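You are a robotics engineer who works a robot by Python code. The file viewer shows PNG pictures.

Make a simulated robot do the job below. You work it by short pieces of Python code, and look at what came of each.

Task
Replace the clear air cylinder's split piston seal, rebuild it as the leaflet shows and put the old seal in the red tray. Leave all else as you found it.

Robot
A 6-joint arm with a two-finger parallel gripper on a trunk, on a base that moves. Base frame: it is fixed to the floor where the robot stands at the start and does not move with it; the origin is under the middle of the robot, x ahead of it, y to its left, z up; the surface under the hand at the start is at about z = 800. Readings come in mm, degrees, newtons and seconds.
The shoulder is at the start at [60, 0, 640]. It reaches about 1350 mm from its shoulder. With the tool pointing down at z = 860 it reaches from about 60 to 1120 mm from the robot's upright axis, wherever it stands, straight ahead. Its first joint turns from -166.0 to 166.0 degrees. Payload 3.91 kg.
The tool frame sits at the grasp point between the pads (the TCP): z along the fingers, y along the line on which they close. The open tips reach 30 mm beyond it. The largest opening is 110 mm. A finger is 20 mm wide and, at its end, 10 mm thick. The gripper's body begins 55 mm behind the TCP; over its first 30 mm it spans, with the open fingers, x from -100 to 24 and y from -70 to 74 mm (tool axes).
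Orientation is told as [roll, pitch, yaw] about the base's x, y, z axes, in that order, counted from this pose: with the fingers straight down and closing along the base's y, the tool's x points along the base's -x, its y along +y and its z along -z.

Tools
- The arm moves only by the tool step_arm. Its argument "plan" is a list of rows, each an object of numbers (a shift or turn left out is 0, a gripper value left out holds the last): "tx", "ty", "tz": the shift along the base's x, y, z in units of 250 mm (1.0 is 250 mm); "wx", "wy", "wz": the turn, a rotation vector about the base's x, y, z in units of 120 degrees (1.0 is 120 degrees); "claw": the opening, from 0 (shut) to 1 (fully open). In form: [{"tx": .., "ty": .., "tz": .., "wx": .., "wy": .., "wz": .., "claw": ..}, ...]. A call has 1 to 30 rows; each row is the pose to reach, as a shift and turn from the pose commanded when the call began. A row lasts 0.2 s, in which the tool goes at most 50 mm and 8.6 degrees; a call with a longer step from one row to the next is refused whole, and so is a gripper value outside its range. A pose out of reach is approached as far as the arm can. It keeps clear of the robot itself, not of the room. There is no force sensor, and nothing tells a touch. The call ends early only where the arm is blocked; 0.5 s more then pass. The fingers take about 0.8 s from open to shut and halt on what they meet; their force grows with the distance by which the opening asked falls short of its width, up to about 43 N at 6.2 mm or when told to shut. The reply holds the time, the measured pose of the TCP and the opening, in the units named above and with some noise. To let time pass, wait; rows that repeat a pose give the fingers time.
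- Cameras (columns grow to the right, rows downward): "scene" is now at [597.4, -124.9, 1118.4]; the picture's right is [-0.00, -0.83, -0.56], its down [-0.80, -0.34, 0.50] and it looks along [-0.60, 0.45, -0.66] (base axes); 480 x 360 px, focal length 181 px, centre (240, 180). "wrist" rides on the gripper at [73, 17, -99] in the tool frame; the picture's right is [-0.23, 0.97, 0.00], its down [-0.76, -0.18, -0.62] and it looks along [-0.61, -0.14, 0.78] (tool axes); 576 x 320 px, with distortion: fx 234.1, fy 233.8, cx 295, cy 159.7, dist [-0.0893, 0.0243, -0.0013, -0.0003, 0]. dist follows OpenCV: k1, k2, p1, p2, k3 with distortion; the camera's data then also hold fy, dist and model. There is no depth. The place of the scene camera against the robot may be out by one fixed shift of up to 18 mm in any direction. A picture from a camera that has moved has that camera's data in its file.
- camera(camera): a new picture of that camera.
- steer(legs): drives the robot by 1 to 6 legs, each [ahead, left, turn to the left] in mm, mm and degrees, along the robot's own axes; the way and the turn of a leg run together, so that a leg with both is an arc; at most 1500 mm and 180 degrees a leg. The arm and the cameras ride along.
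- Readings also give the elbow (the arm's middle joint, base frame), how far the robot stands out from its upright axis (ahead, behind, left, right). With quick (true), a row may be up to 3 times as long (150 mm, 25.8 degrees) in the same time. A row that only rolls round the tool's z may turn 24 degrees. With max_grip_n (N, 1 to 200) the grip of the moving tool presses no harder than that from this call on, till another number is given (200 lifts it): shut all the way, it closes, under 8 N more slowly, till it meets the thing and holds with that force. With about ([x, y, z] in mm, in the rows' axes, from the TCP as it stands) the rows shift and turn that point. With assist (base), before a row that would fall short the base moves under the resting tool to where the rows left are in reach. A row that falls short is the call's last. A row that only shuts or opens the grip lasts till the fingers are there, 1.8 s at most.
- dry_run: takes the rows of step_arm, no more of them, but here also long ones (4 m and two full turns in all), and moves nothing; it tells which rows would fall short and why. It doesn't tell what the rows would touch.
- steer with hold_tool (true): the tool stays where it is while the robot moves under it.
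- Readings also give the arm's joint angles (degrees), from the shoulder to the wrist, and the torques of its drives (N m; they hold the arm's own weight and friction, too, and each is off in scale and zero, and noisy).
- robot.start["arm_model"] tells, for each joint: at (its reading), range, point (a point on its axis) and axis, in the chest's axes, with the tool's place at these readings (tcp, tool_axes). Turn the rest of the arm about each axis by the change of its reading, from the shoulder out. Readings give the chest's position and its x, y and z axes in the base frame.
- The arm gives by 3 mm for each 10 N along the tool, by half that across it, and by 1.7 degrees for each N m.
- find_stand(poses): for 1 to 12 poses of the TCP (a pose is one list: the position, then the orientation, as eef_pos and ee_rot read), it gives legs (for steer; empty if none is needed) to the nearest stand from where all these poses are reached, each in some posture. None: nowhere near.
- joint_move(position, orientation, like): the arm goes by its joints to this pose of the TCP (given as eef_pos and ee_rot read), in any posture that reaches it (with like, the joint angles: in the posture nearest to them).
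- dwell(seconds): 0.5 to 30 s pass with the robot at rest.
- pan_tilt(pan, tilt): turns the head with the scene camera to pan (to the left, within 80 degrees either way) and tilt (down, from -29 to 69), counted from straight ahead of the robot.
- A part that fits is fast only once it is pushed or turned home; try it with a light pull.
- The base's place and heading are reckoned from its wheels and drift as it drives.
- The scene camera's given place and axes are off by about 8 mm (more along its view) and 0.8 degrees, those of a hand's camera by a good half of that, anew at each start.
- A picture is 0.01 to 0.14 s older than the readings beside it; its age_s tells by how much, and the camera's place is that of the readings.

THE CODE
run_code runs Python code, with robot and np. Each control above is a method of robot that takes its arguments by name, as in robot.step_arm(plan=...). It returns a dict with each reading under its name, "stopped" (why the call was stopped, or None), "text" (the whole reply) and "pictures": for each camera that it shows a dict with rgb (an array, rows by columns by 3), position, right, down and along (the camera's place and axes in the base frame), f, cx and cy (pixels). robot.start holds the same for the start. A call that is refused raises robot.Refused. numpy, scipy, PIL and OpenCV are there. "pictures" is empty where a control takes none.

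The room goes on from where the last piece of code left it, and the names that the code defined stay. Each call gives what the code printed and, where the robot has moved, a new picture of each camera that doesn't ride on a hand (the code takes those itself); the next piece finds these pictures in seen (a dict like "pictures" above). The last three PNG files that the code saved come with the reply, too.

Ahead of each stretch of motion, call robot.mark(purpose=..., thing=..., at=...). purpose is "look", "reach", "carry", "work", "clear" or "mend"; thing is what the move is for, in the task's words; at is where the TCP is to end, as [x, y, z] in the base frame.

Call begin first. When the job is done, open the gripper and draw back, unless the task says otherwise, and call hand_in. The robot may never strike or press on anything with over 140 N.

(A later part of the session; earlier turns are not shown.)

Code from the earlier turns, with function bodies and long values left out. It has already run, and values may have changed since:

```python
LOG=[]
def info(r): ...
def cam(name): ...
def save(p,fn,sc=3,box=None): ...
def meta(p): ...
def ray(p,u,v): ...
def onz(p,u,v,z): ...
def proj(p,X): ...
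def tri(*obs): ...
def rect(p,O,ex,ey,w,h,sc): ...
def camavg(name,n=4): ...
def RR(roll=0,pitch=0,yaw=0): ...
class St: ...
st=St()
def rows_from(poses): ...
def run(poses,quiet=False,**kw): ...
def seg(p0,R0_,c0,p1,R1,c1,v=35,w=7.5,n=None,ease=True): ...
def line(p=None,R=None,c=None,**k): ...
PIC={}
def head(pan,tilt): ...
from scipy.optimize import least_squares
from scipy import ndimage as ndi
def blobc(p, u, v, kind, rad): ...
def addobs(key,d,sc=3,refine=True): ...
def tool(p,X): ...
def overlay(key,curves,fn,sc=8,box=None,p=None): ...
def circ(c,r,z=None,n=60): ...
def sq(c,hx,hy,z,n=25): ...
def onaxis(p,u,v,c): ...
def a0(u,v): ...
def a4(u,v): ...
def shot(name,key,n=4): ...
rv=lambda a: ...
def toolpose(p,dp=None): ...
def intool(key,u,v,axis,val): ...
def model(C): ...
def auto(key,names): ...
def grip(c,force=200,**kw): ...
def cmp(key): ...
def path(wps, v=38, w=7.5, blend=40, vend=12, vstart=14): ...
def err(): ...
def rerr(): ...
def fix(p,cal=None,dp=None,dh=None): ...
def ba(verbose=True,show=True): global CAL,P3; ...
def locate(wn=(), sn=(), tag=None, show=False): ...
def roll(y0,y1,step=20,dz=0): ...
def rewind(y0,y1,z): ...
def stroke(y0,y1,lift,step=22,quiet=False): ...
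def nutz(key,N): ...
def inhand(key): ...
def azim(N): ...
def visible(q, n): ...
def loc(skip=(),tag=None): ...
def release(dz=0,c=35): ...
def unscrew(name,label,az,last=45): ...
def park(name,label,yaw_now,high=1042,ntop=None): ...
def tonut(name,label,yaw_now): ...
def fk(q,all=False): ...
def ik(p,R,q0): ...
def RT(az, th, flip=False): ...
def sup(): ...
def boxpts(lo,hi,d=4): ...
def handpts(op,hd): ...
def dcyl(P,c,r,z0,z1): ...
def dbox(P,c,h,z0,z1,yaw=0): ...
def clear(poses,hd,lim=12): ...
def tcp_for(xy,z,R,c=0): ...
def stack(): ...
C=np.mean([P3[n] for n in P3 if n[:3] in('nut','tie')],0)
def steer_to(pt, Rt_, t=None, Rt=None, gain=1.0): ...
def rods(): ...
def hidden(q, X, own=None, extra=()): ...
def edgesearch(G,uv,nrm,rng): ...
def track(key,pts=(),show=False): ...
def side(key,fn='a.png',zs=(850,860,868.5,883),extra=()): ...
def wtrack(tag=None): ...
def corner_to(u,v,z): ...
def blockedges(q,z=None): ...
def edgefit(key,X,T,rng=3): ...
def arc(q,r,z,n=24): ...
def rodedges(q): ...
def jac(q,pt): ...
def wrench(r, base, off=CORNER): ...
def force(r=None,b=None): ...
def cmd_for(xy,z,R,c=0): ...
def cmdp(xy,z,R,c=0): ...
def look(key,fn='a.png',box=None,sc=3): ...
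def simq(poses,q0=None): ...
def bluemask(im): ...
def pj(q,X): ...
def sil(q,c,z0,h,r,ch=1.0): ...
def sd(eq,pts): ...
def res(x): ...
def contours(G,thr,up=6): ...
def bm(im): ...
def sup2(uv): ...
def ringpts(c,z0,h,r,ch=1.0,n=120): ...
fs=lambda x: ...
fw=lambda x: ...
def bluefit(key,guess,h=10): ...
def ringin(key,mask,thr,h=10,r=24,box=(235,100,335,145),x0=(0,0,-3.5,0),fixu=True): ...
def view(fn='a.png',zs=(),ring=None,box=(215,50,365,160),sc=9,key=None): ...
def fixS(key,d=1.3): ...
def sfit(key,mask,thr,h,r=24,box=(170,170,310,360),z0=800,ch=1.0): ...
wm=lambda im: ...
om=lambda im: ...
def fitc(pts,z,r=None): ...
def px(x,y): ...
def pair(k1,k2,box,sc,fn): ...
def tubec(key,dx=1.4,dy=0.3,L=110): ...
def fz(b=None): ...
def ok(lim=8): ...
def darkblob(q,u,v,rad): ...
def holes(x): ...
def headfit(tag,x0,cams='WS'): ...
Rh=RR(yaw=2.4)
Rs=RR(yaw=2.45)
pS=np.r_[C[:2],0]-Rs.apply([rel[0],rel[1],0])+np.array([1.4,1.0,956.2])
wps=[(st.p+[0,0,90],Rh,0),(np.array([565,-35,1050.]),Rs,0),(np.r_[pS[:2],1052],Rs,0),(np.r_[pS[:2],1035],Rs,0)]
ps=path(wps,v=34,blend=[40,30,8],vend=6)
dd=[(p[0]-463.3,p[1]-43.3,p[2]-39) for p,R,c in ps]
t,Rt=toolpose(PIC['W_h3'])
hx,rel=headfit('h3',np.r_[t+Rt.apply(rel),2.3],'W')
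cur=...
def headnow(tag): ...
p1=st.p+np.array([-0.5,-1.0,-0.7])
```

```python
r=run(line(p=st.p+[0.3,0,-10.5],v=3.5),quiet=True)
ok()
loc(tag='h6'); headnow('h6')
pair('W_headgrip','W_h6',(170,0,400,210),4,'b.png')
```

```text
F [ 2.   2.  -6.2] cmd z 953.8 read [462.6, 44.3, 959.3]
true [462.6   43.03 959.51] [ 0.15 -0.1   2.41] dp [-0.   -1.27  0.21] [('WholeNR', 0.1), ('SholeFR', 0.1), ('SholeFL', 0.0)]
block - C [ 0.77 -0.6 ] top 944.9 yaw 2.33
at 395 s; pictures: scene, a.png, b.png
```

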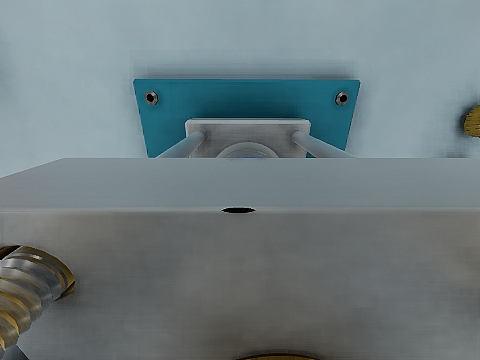

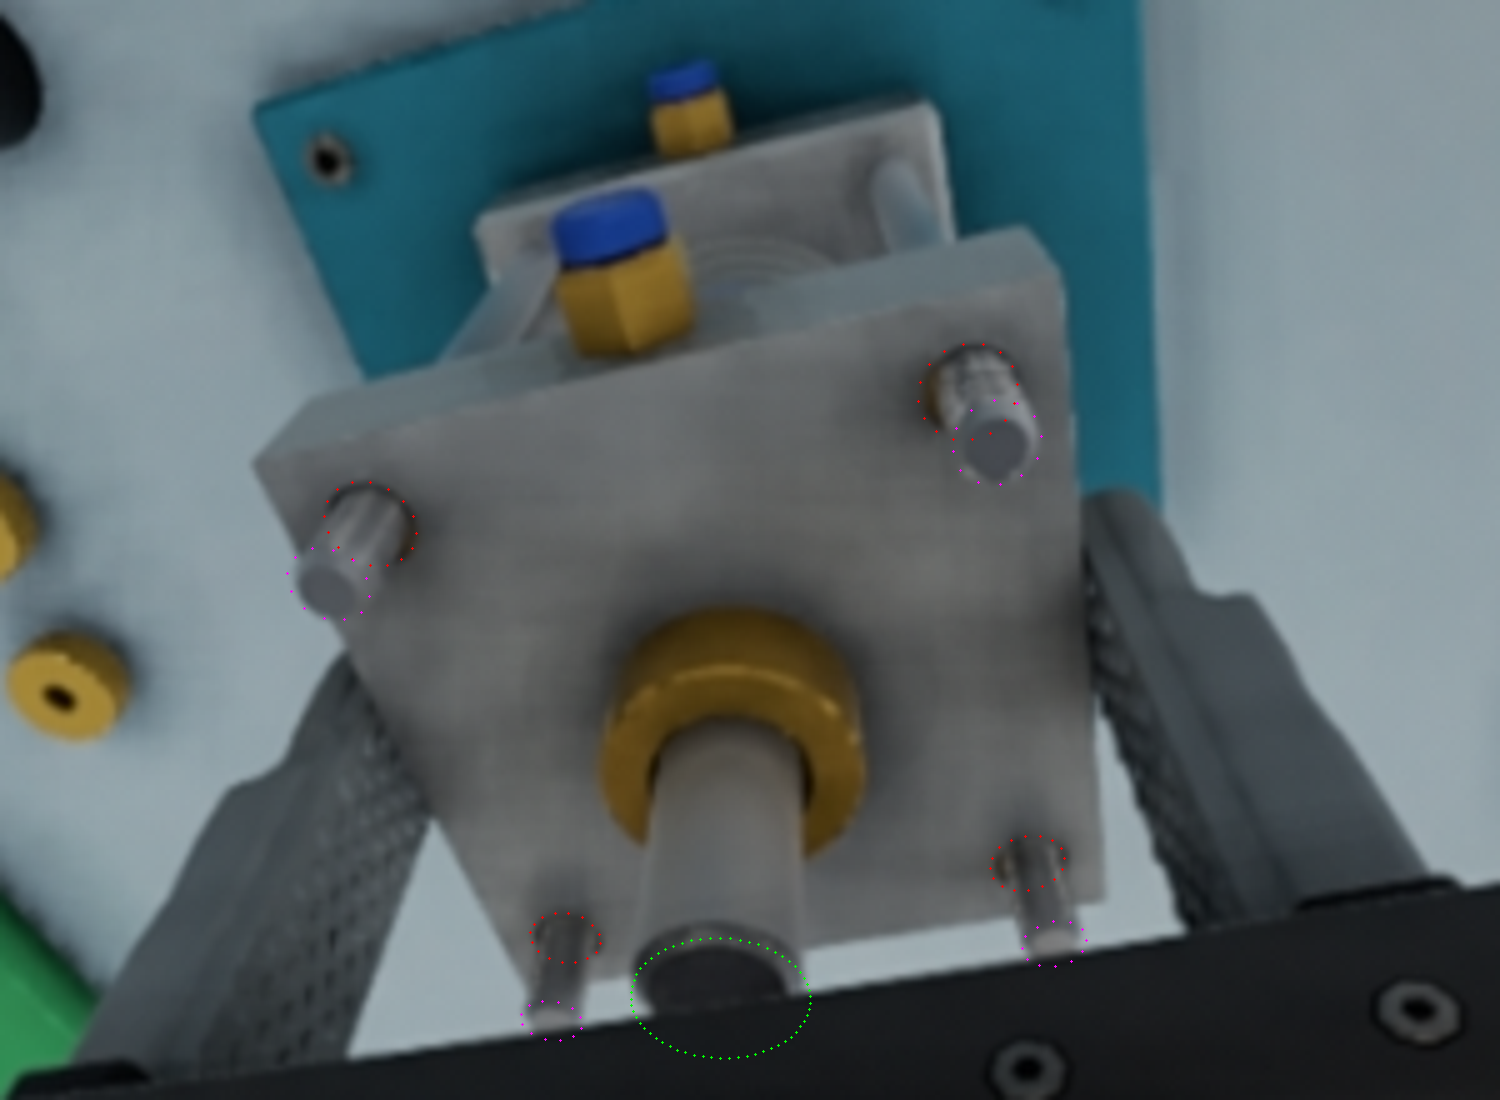

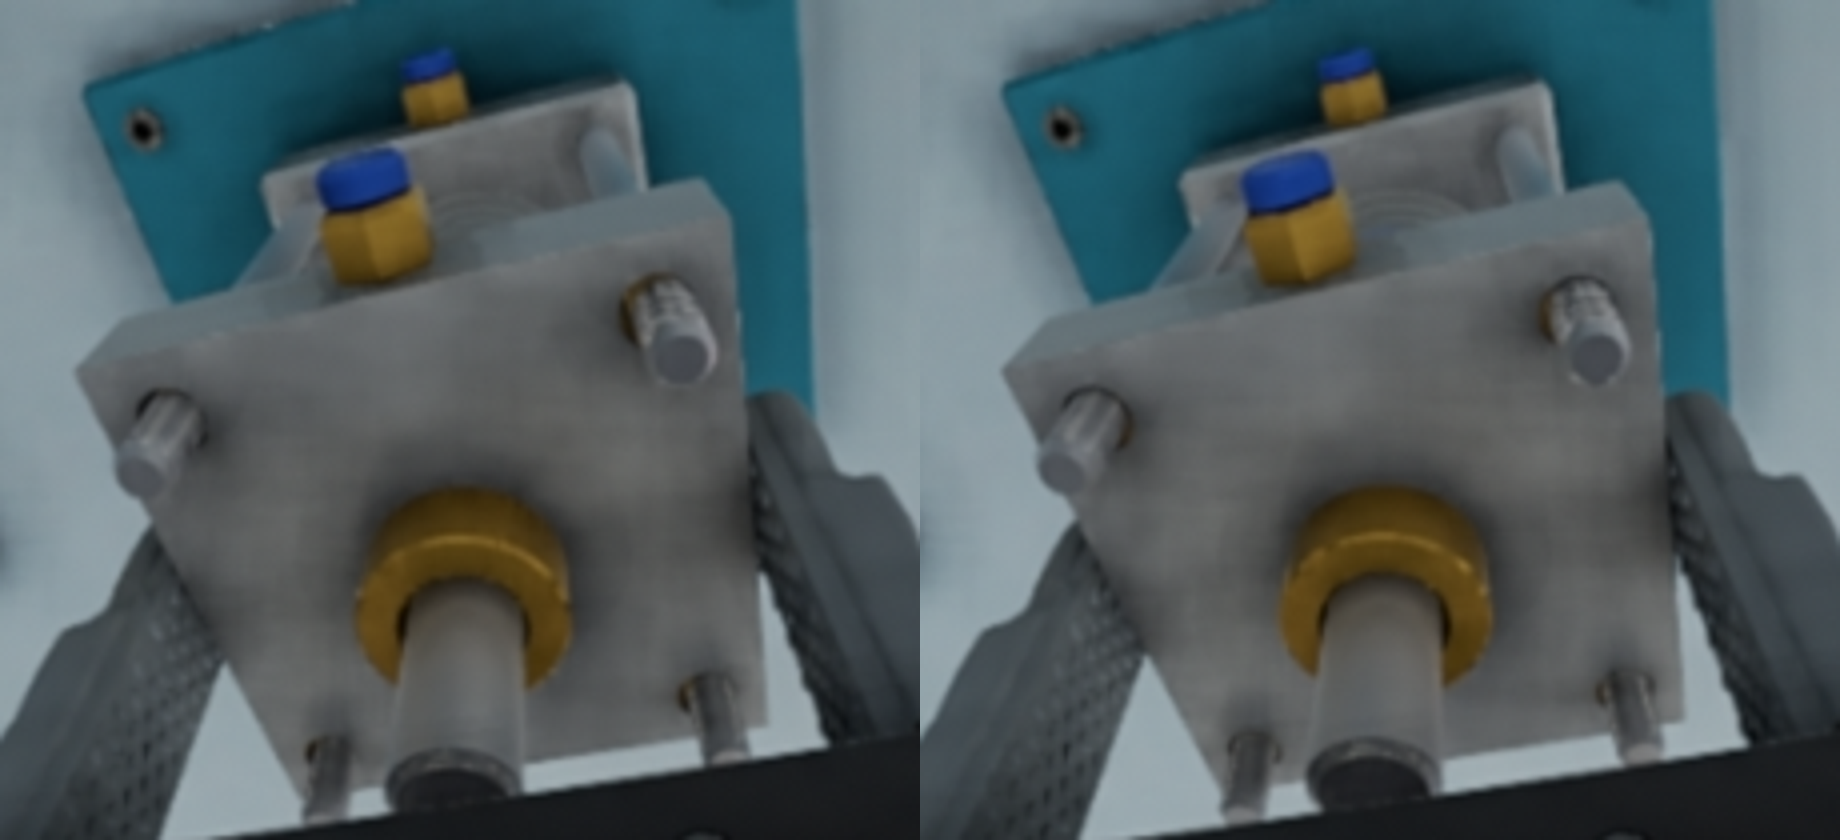

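```python
robot.mark(purpose='work',thing='head block',at=(st.p+[0,0,-3]).round(1).tolist())
r=run(line(p=st.p+[-0.6,0.4,-3.0],v=2),quiet=True)
ok()
loc(tag='h7'); headnow('h7')
pair('W_headgrip','W_h7',(170,0,400,210),4,'b.png')
pair('S_headgrip','S_h7',(110,60,400,260),3,'c.png')
```

```text
F [  2.5   1.9 -13.6] cmd z 950.8 read [462.8, 44.3, 959.3]
true [462.61  43.04 959.41] [ 0.15 -0.09  2.41] dp [-0.19 -1.26  0.11] [('WholeNR', 0.2), ('SholeFR', 0.1), ('SholeFL', 0.0)]
block - C [ 0.78 -0.59] top 944.8 yaw 2.33
at 395 s; pictures: scene, a.png, b.png, c.png
```

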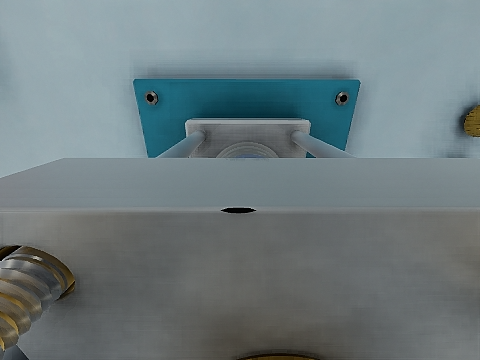

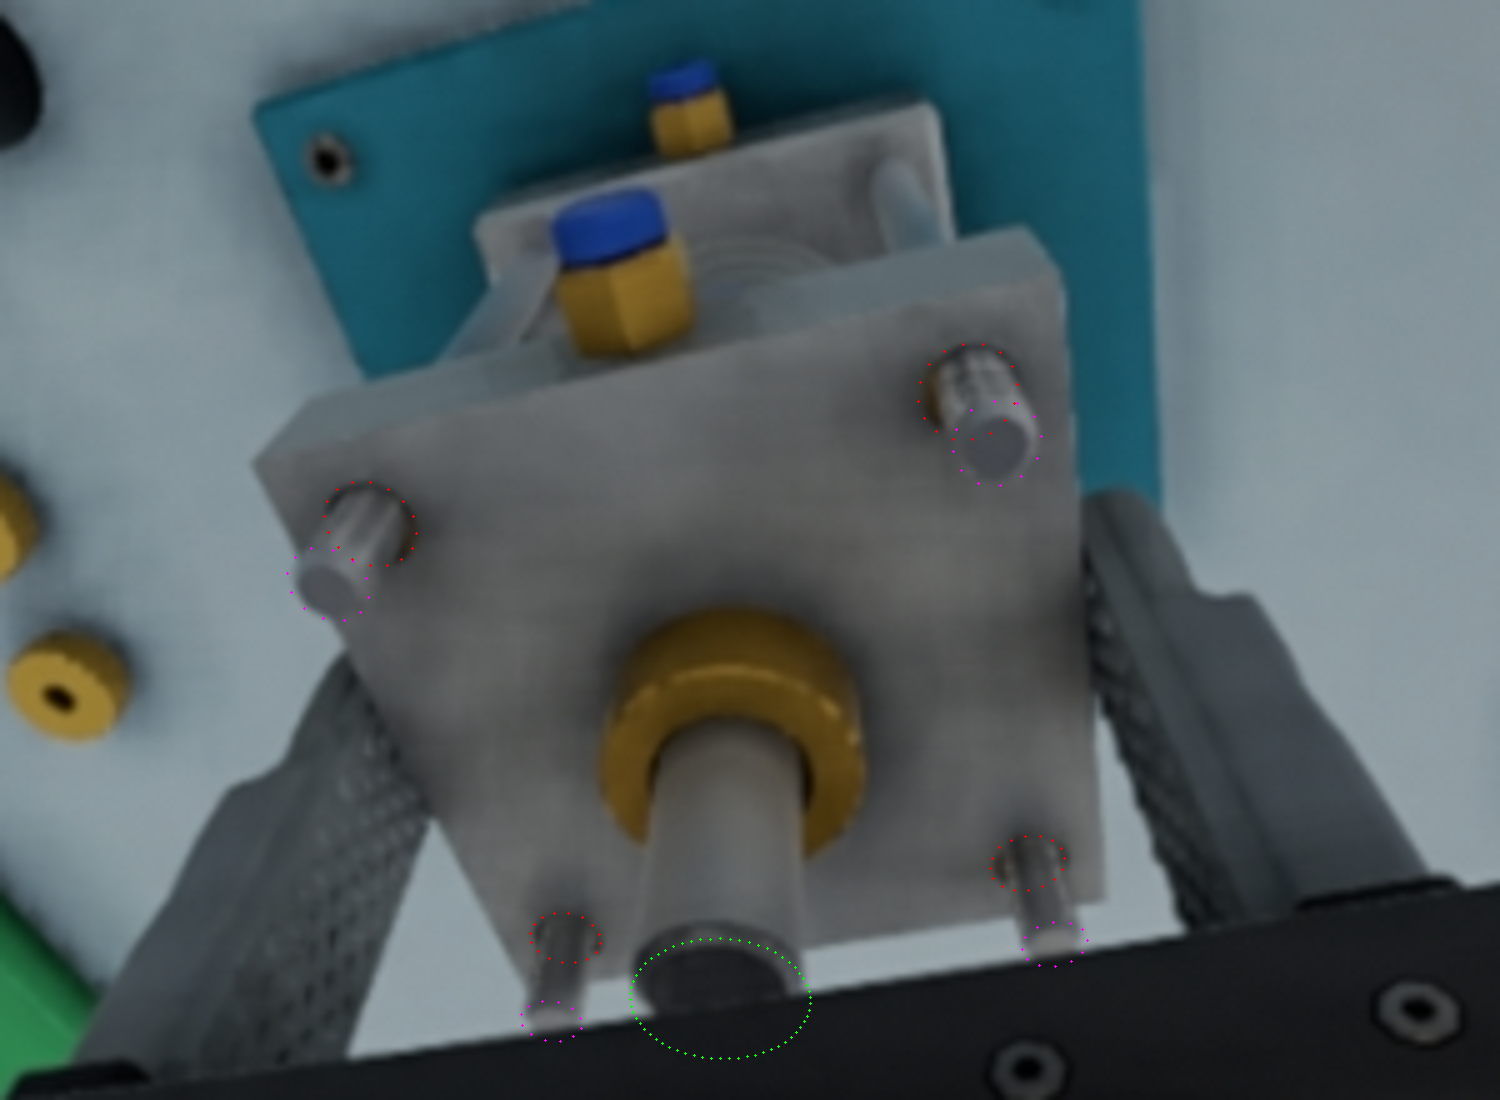

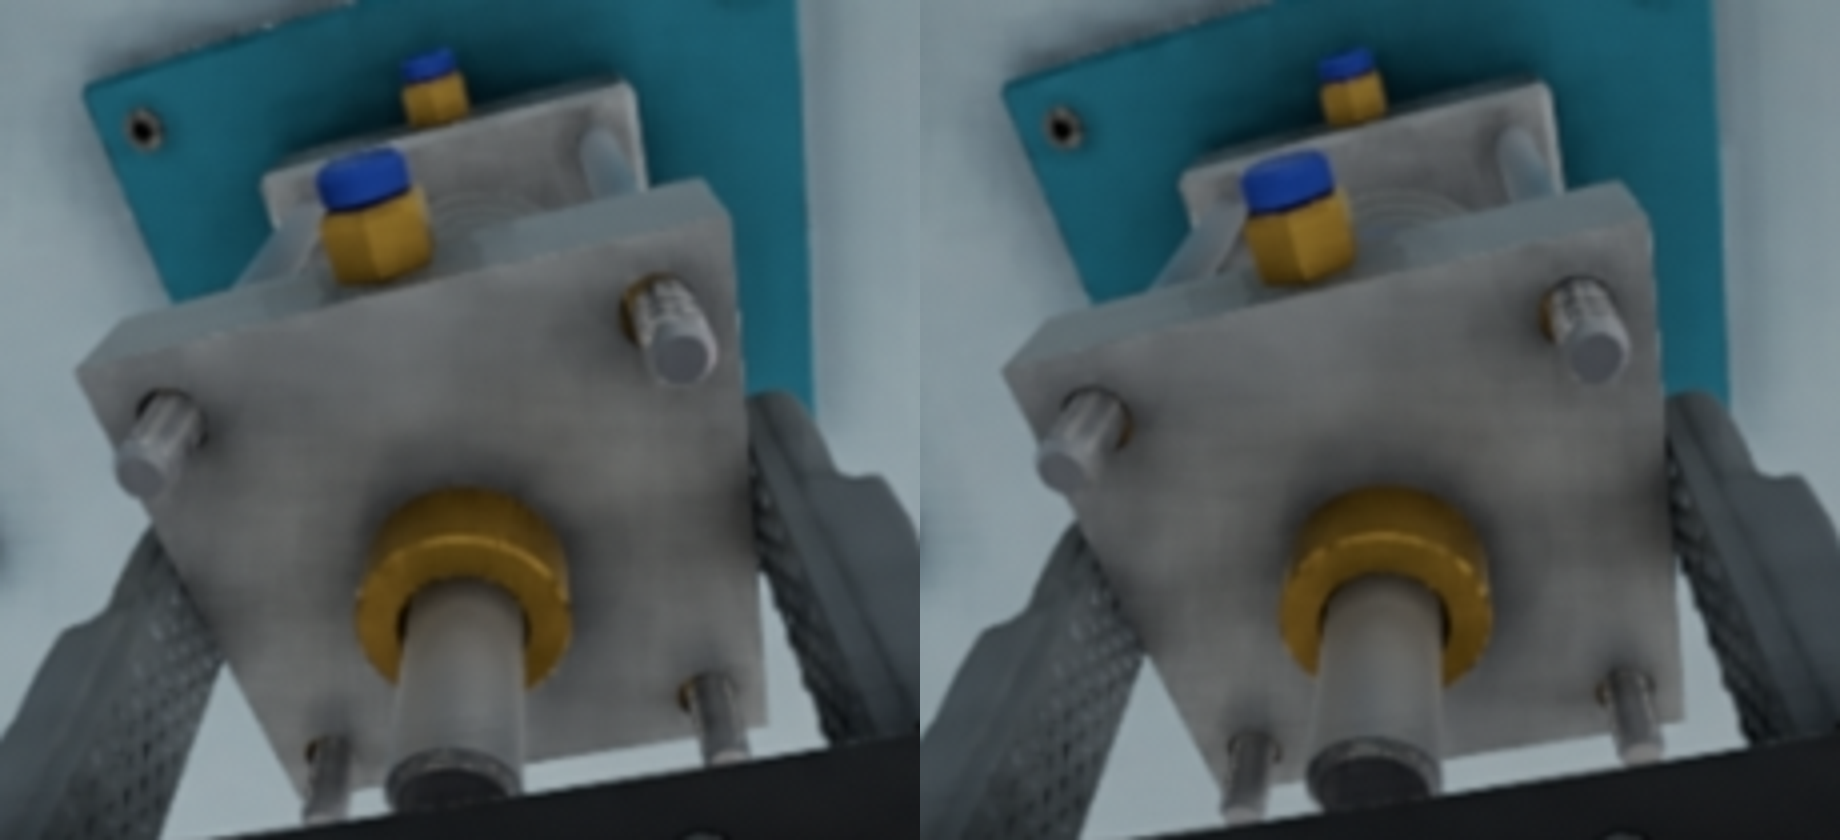

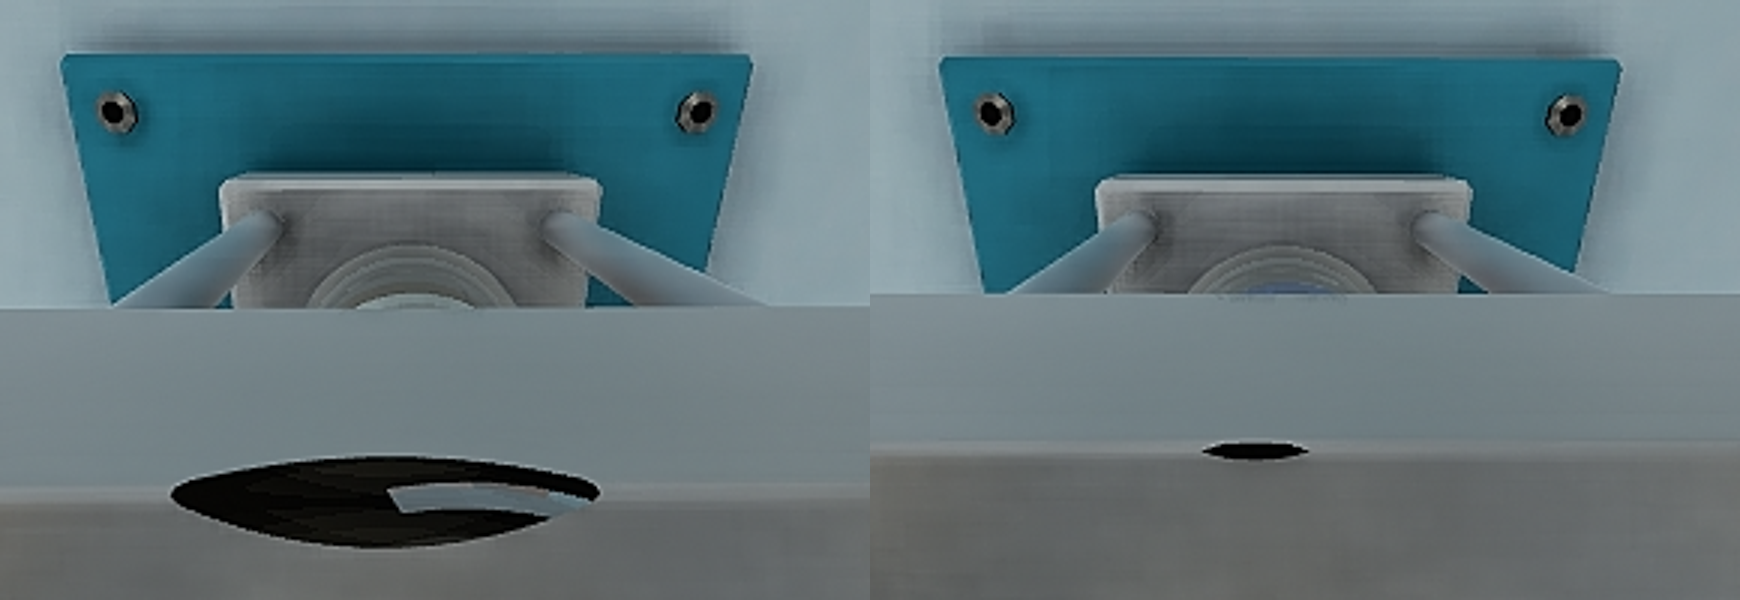

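```python
print(type(LOG[0]),len(LOG)); 
e=LOG[10]; print([type(x) for x in e] if isinstance(e,(tuple,list)) else e.keys())
def lg(i):
    e=LOG[i]; d=[x for x in e if isinstance(x,dict)][0] if isinstance(e,(tuple,list)) else e
    return d
for i in range(len(LOG)):
    d=lg(i)
    if 25<d['clock']<95: print(i,d['clock'],d['eef_pos'],d['ee_rot'],d['opening'],d['joint angles'][6],d['joint torques'][6],d['joint torques'][3])
print(robot.start['arm_model'] if False else '')
print([ (n,azim(P3['tie'+n])) for n in('NR','FL','NL','FR')])
```

```text
<class 'tuple'> 166
[<class 'numpy.ndarray'>, <class 'scipy.spatial.transform._rotation.Rotation'>, <class 'numpy.float64'>, <class 'dict'>]
7 26.3 [380.5, -100.8, 832.6] [0.2, 0.1, 2.1] 26.8 -19.7 0.17 -19.27
8 26.9 [380.3, -100.9, 832.7] [0.2, 0.1, 2.1] 37.6 -19.7 0.17 -20.05
9 32.1 [430.4, 7.0, 1003.4] [-0.1, -0.2, -162.1] 36.2 163.3 0.07 -19.59
10 33.3 [432.9, 9.9, 978.5] [-0.1, -0.1, -162.0] 36.2 163.3 0.11 -20.31
11 33.9 [433.0, 10.2, 978.4] [-0.2, -0.2, -162.0] 26.0 163.3 0.09 -20.97
12 38.0 [432.1, 8.6, 982.0] [-0.4, -0.1, 162.1] 26.0 -160.9 0.14 -18.24
13 38.5 [432.1, 8.6, 982.0] [-0.4, -0.1, 162.2] 26.0 -160.9 -0.07 -23.53
14 42.6 [431.4, 8.3, 981.1] [0.2, -0.1, -162.1] 34.2 163.7 -0.02 -21.06
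15 43.2 [431.4, 8.1, 981.2] [0.2, -0.2, -162.1] 26.5 163.6 0.11 -20.84
16 47.1 [432.9, 9.2, 982.9] [0.1, 0.0, 162.1] 26.6 -160.6 0.16 -25.59
17 51.2 [433.4, 8.7, 980.8] [0.0, -0.1, -162.1] 33.4 163.7 -0.02 -21.23
18 51.7 [433.5, 8.6, 980.8] [0.0, -0.2, -162.0] 26.8 163.6 -0.02 -21.03
19 55.6 [431.9, 9.0, 983.4] [-0.1, 0.0, 162.2] 26.8 -160.9 0.14 -25.9
20 59.6 [432.2, 9.5, 982.4] [-0.1, -0.1, -161.9] 34.1 163.3 -0.03 -20.67
21 60.1 [432.2, 10.0, 982.4] [-0.2, -0.1, -162.0] 26.5 163.4 0.08 -20.52
22 64.0 [432.6, 10.5, 987.6] [-0.2, -0.1, 162.2] 26.5 -160.7 0.15 -20.48
23 69.3 [418.3, -151.7, 834.5] [0.3, 0.0, 20.1] 26.5 -43.2 0.11 -20.37
24 70.1 [417.6, -151.4, 834.1] [0.3, 0.0, 20.1] 34.6 -43.2 0.14 -19.95
25 75.7 [495.1, 77.6, 1000.9] [0.2, 0.0, -155.1] 34.6 165.3 0.07 -21.54
26 76.9 [494.8, 76.5, 977.5] [0.2, 0.0, -155.0] 34.6 165.2 0.2 -20.35
27 77.5 [494.0, 78.4, 978.3] [0.2, -0.1, -155.1] 26.7 165.3 0.13 -21.9
28 81.4 [494.0, 78.8, 979.4] [-0.1, -0.2, 174.7] 26.6 -164.6 0.11 -22.59
29 85.7 [495.2, 77.7, 980.2] [-0.3, 0.2, -155.4] 33.5 165.4 0.1 -21.19
30 86.2 [495.2, 77.5, 980.3] [-0.2, 0.2, -155.4] 26.6 165.5 0.2 -20.72
31 90.1 [493.3, 77.7, 980.4] [-0.2, 0.1, 174.8] 26.5 -164.5 0.02 -20.79
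32 94.5 [495.0, 78.7, 983.0] [0.1, 0.0, -155.6] 33.7 165.8 0.22 -20.62

[('NR', 1.2949262736358624), ('FL', 9.993025257055558), ('NL', 11.301785843959395), ('FR', 1.4232510173287594)]
at 395 s; pictures: none, as the robot has not moved
```

```python
robot.mark(purpose='clear',thing='head block',at=[463,44,1035])
release(5.0,97)
HEADON=True
OFT=np.array([1.5,0.9,-1.5])
def hoverpk(name): return np.r_[P3['pk'+name][:2],866]+OFT
Y0=20
pN=hoverpk('NR')
wps=[(np.r_[st.p[:2],1038],Rs,97),(np.array([430,-110,1025.]),RR(yaw=12),50),(pN+[0,0,45],RR(yaw=Y0),38),(pN,RR(yaw=Y0),38)]
ps=path(wps,v=38,blend=[14,50,25],vstart=10)
print(np.round([np.r_[p,c] for p,R,c in ps],0))
robot.mark(purpose='reach',thing='nut',at=(pN-[0,0,31]).round(1).tolist())
r=run(ps)
shot('wrist','W_a0'); shot('scene','S_a0')
save(PIC['W_a0'],'a.png',3); save(PIC['S_a0'],'b.png',3)
```

```text
[[ 463.   44.  966.   97.]
 [ 463.   44.  985.   97.]
 [ 463.   44. 1011.   97.]
 [ 462.   35. 1037.   95.]
 [ 454.    0. 1034.   84.]
 [ 446.  -35. 1031.   73.]
 [ 439.  -71. 1028.   62.]
 [ 432.  -99. 1016.   51.]
 [ 427. -120.  993.   47.]
 [ 424. -132.  960.   43.]
 [ 421. -142.  931.   40.]
 [ 419. -148.  907.   38.]
 [ 419. -149.  887.   38.]
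 [ 419. -149.  873.   38.]
 [ 419. -149.  864.   38.]]
cmd [ 418.7  -149.13  864.5 ] [ 0.  0. 20.] 38 -> meas [416.6, -149.4, 866.9] [0.2, 0.0, 20.0] open 38.3 t 399.7 
   q [22.8, -18.4, 0.0, 128.5, 0.1, 70.1, -42.8] tau [0.81, -6.83, -1.64, -20.04, 0.27, -0.3, 0.11]
at 400 s; pictures: scene, a.png, b.png
```

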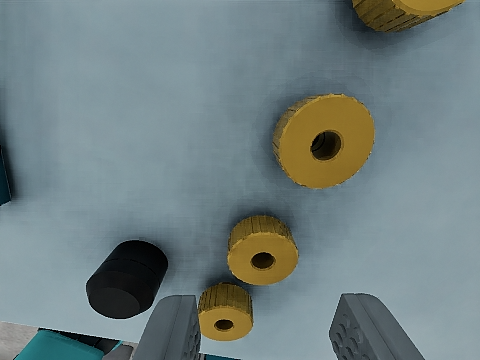

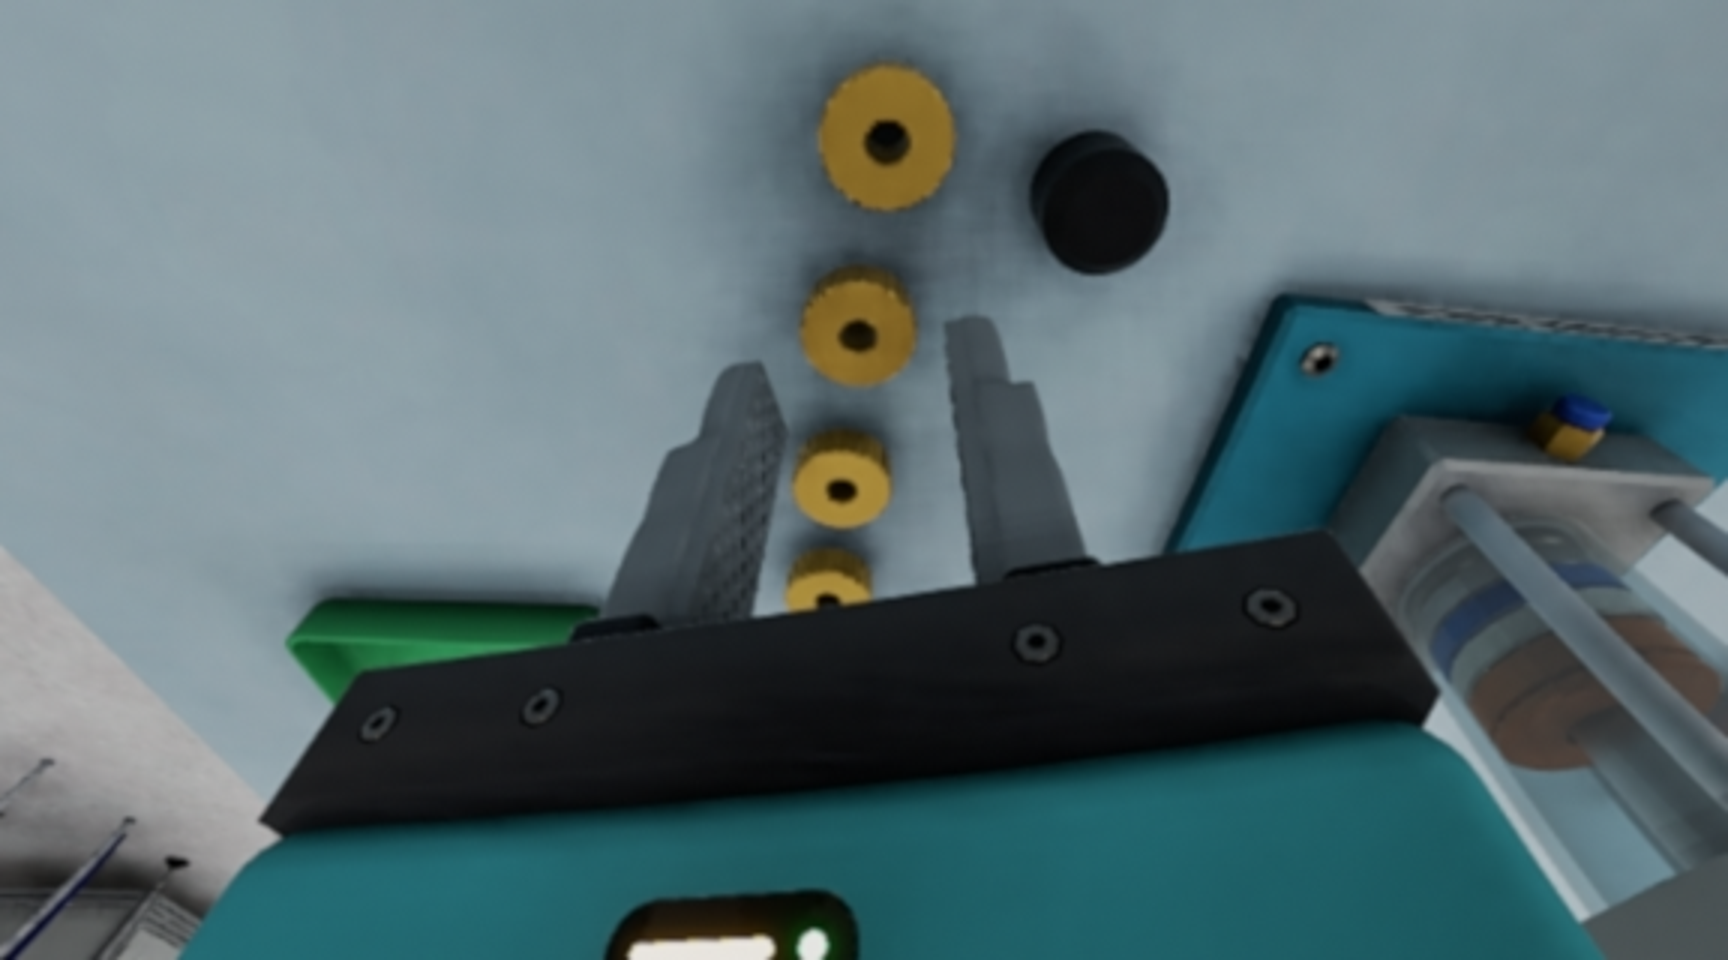

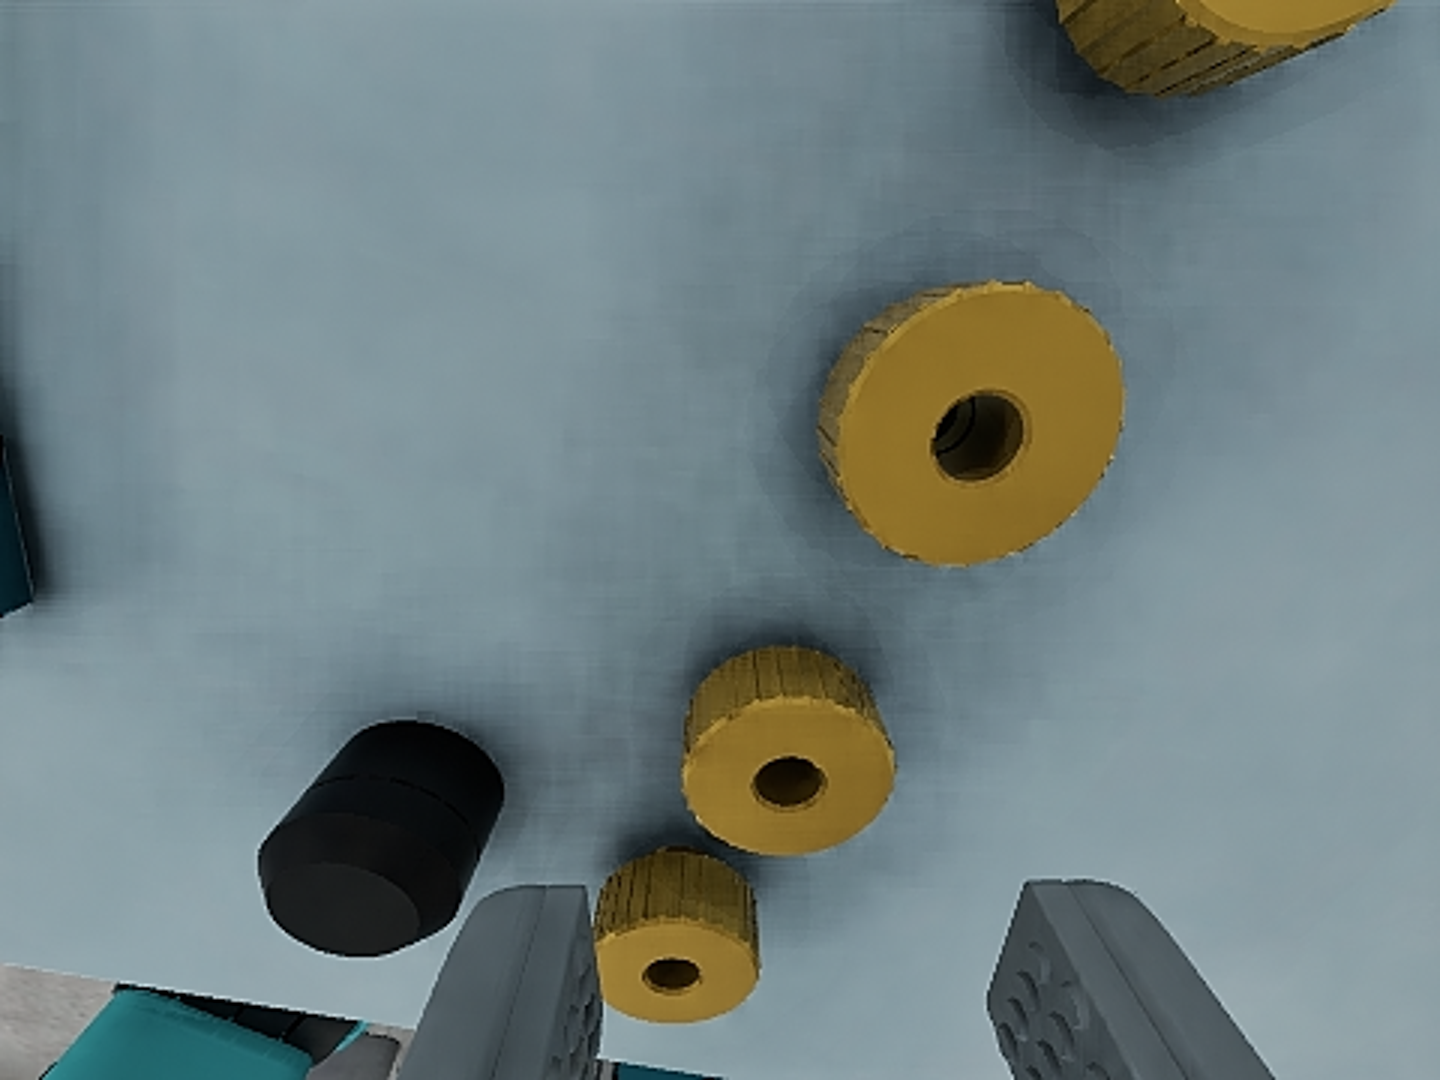

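```python
def holeobs(q,X,rr=8.5):
    uv=proj(q,X)[0]
    for it in range(2):
        rad=q['f']*rr/((X-q['position'])@q['along'])
        b=darkblob(q,*uv,rad)
        if b is None: return None
        uv=b
    return uv
def nutpos(tag,X0,cams='WS',zfix=None,quiet=False):
    obs=[]
    for cm in cams:
        q=fix(PIC[cm+'_'+tag]); b=holeobs(q,np.array(X0,float))
        if b is not None: obs.append((q,b))
    f=lambda x:np.r_[np.concatenate([proj(q,circ(x,4.0,n=13)[:-1]).mean(0)-b for q,b in obs]),(0 if zfix is None else 5*(x[2]-zfix))]
    o=least_squares(f,np.array(X0,float)); t,Rt=toolpose(PIC[cams[0]+'_'+tag]); rel=Rt.inv().apply(o.x-t)
    if not quiet: print(cams,'nut',o.x.round(2),'in hand',rel.round(2),'res',np.abs(o.fun).max().round(2))
    return o.x,rel
for n in('NR','FL','NL'): X,rel=nutpos('a0',P3['pk'+n])
X,rel=nutpos('a0',P3['pkNR'],'W',zfix=817.5)
X,rel=nutpos('a0',P3['pkNR'])
```

```text
WS nut [ 416.51 -151.09  815.77] in hand [ -0.66  -1.74 -51.12] res 0.37
WS nut [ 465.05 -150.9   815.71] in hand [ 45.01 -18.15 -51.13] res 0.36
WS nut [ 371.75 -149.69  815.97] in hand [-42.24  14.89 -50.99] res 0.55
W nut [ 415.75 -151.38  817.5 ] in hand [ -1.47  -1.74 -49.39] res 0.0
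WS nut [ 416.51 -151.09  815.77] in hand [ -0.66  -1.74 -51.12] res 0.37
at 400 s; pictures: none, as the robot has not moved
```

```python
def downto(rel,zrel=-17.5,c=35,v=18):
    d=st.R.apply([rel[0],rel[1],0])+[0,0,rel[2]-zrel]
    return run(line(p=st.p+d,c=c,v=v),quiet=True)
def nutin(tag,guess=(0,0,-17.5),cams='WS',zfix=None):
    shot('wrist','W_'+tag); shot('scene','S_'+tag)
    t,Rt=toolpose(PIC['W_'+tag]); return nutpos(tag,t+Rt.apply(guess),cams)[1]
downto(rel)
rel=nutin('a1'); print(st.last['eef_pos'],st.p)
save(PIC['W_a1'],'a.png',8,(230,70,340,170)); save(PIC['S_a1'],'b.png',3)
```

```text
WS nut [ 428.63 -158.95  812.79] in hand [  6.97  -9.85 -21.69] res 13.65
[418.8, -152.0, 834.5] [ 418.67 -150.99  830.88]
at 401 s; pictures: scene, a.png, b.png
```

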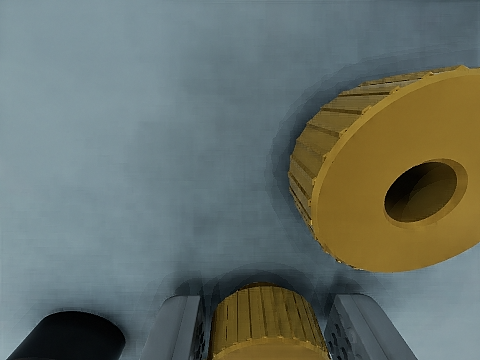

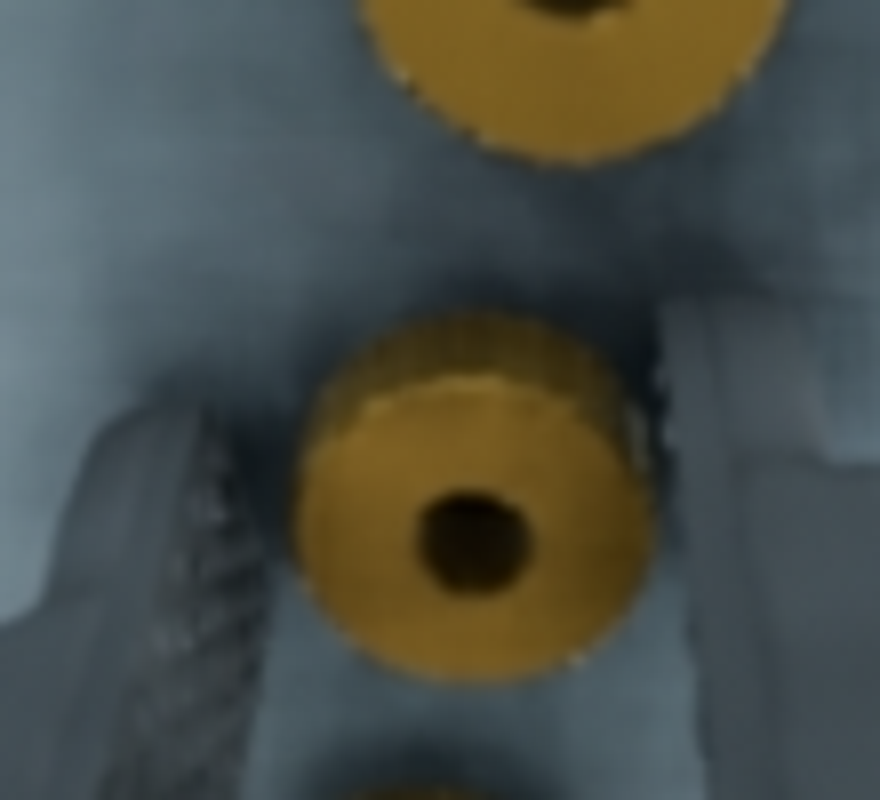

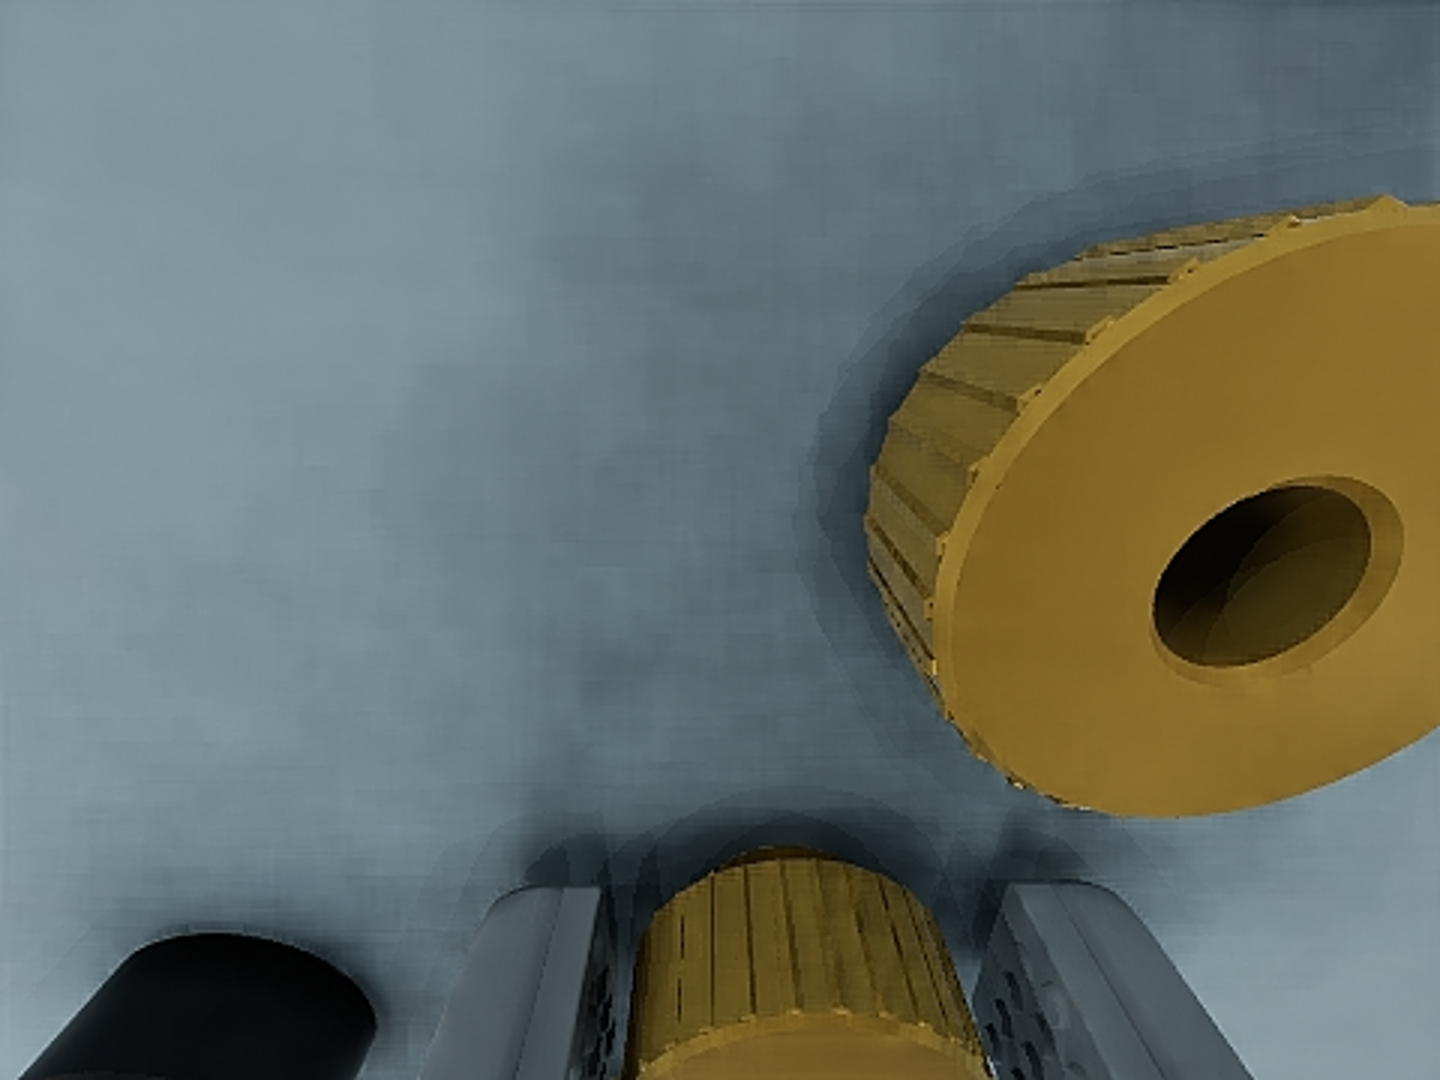

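```python
PK={n:nutpos('a0',P3['pk'+n],quiet=True)[0] for n in('NR','FL','NL')}
zm=np.mean([v[2] for v in PK.values()])
def pkfit(tag,names,target):
    d=np.zeros(3)
    for it in range(2):
        obs=[]
        for cm in 'WS':
            q=fix(PIC[cm+'_'+tag])
            for n in names:
                X=PK[n]+d; uv=proj(q,X)[0]; dep=(X-q['position'])@q['along']; rad=q['f']*8.5/dep
                if dep<5 or not(rad<uv[0]<q['rgb'].shape[1]-rad and rad<uv[1]<(q['rgb'].shape[0] if cm=='S' else 185)-rad): continue
                b=holeobs(q,X)
                if b is not None: obs.append((cm+n,q,n,b,dep/q['f']))
        f=lambda x:np.concatenate([(proj(q,circ(PK[n]+x,4.0,n=13)[:-1]).mean(0)-b)*s for k,q,n,b,s in obs])
        o=least_squares(f,d); d=o.x
    t,Rt=toolpose(PIC['W_'+tag]); rel=Rt.inv().apply(PK[target]+d-t)
    print('in hand',rel.round(2),[(ob[0],round(float(np.hypot(*e)),2)) for ob,e in zip(obs,o.fun.reshape(-1,2))]); return rel
rel=pkfit('a1',['NR','FL','NL'],'NR')
def nutrel(tag,rfar=13.3,show=True):
    t,Rt=toolpose(PIC['W_'+tag]); W=fix(PIC['W_'+tag]); S=fix(PIC['S_'+tag])
    b=holeobs(W,t+Rt.apply([0,0,-17.5]))
    uv=proj(S,t+Rt.apply([rfar,0,-17.5]))[0]; u=int(round(uv[0]))
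    col=S['rgb'].astype(float)[:,u-10:u+11,:2].sum(-1).mean(1); g=ndi.gaussian_filter1d(col,1.0,order=1)
    lo=int(max(uv[1]-25,0)); hi=min(int(uv[1]+25),358); k=lo+np.argmax(g[lo:hi]); v=k+0.5*(g[k-1]-g[k+1])/(g[k-1]-2*g[k]+g[k+1])
    f=lambda x:np.r_[proj(W,circ(t+Rt.apply(x),4.0,n=13)[:-1]).mean(0)-b,0.3*(proj(S,t+Rt.apply(x+[rfar,0,0]))[0][1]-v)]
    o=least_squares(f,[0,0,-17.5])
    if show: print('nutrel',o.x.round(2),'edge row',round(v,1),'grad',g[k].round(1))
    return o.x
for rf in(12.5,13,13.5,14): nutrel('a1',rf)
```

```text
in hand [  0.27   0.93 -17.37] [('WNR', 0.09), ('WNL', 0.09)]
nutrel [  1.13   0.78 -18.67] edge row 335.8 grad 13.2
nutrel [  1.01   0.81 -18.48] edge row 335.8 grad 13.2
nutrel [  0.89   0.84 -18.3 ] edge row 335.8 grad 13.0
nutrel [  0.77   0.88 -18.11] edge row 335.8 grad 13.0
at 401 s; pictures: none, as the robot has not moved
```

```python
def carry_nut(name,y0,rel):
    T=P3['tie'+name]; y1=azim(T)+165; Ry=lambda f:RR(yaw=y0+(y1-y0)*f)
    pe=np.r_[T[:2],1000.0]-Ry(1).apply([rel[0],0,0])+OFT
    a=st.p.copy()
    wps=[(a+[0,0,45],Ry(0.06),0),(np.r_[a[:2]*0.85+pe[:2]*0.15,1000],Ry(0.42),0),(np.r_[a[:2]*0.45+pe[:2]*0.55,1034],Ry(0.7),0),(pe+[0,0,26],Ry(0.96),0),(pe,Ry(1),0)]
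    ps=path(wps,v=38,w=8.2,blend=[20,40,30,12],vend=8)
    cl=clear([(p,R,27) for p,R,c in ps],(0,22),12); print(len(ps),cl)
    assert all(v>3 for k,v in cl.items() if k[1]!='table')
    robot.mark(purpose='carry',thing='nut',at=np.r_[pe[:2],983].round(1).tolist())
    run(ps,quiet=True); return y1
def overnut(tag,name,rel,show=True):
    loc(tag=tag); t,Rt=toolpose(PIC['W_'+tag]); N=t+Rt.apply(rel); d=N-P3['tie'+name]
    print('nut - tie',d[:2].round(2),'nut top',N[2].round(2))
    if show:
        cur=[np.vstack([circ(P3[n],4,n=12) for n in P3 if n[:3]=='tie']),circ(C,8,992),circ(N,14),circ(C,14,957)]
        overlay('W_'+tag,cur,'a.png',5,(140,0,440,200)); overlay('S_'+tag,cur,'b.png',3)
    return d
grip(0); assert 25.5<st.last['opening']<28.5
shot('wrist','W_a2'); shot('scene','S_a2'); rel=nutrel('a2',14); 
rel=rel+np.array([-0.25,0,0.4])
y1=carry_nut('NR',20,rel)
base=np.array(st.last['joint torques'])
d=overnut('a3','NR',rel); nutrel('a3',14)
```

```text
cmd [ 418.67 -150.99  830.88] [ 0.  0. 20.] 0 -> meas [416.9, -153.8, 834.8] [-0.1, -0.2, 19.9] open 26.7 t 401.6 
   q [23.3, -17.3, 0.0, 131.3, 0.1, 65.8, -43.3] tau [0.39, -6.84, -1.58, -19.85, 0.2, -0.23, 0.21]
nutrel [  0.14  -0.7  -18.16] edge row 337.0 grad 15.6
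22 {('finger', 'rod'): 10.1, ('finger', 'tieNR'): 11.2}
true [431.29  10.59 999.88] [  0.15  -0.2  165.98] dp [-0.11 -0.81  0.08] [('WholeNR', 0.2), ('SholeNR', 0.1), ('SholeNL', 0.1)]
nut - tie [-0.15  1.74] nut top 982.12
nutrel [  0.93  -1.15 -20.67] edge row 352.9 grad 1.0
at 407 s; pictures: scene, a.png, b.png
```

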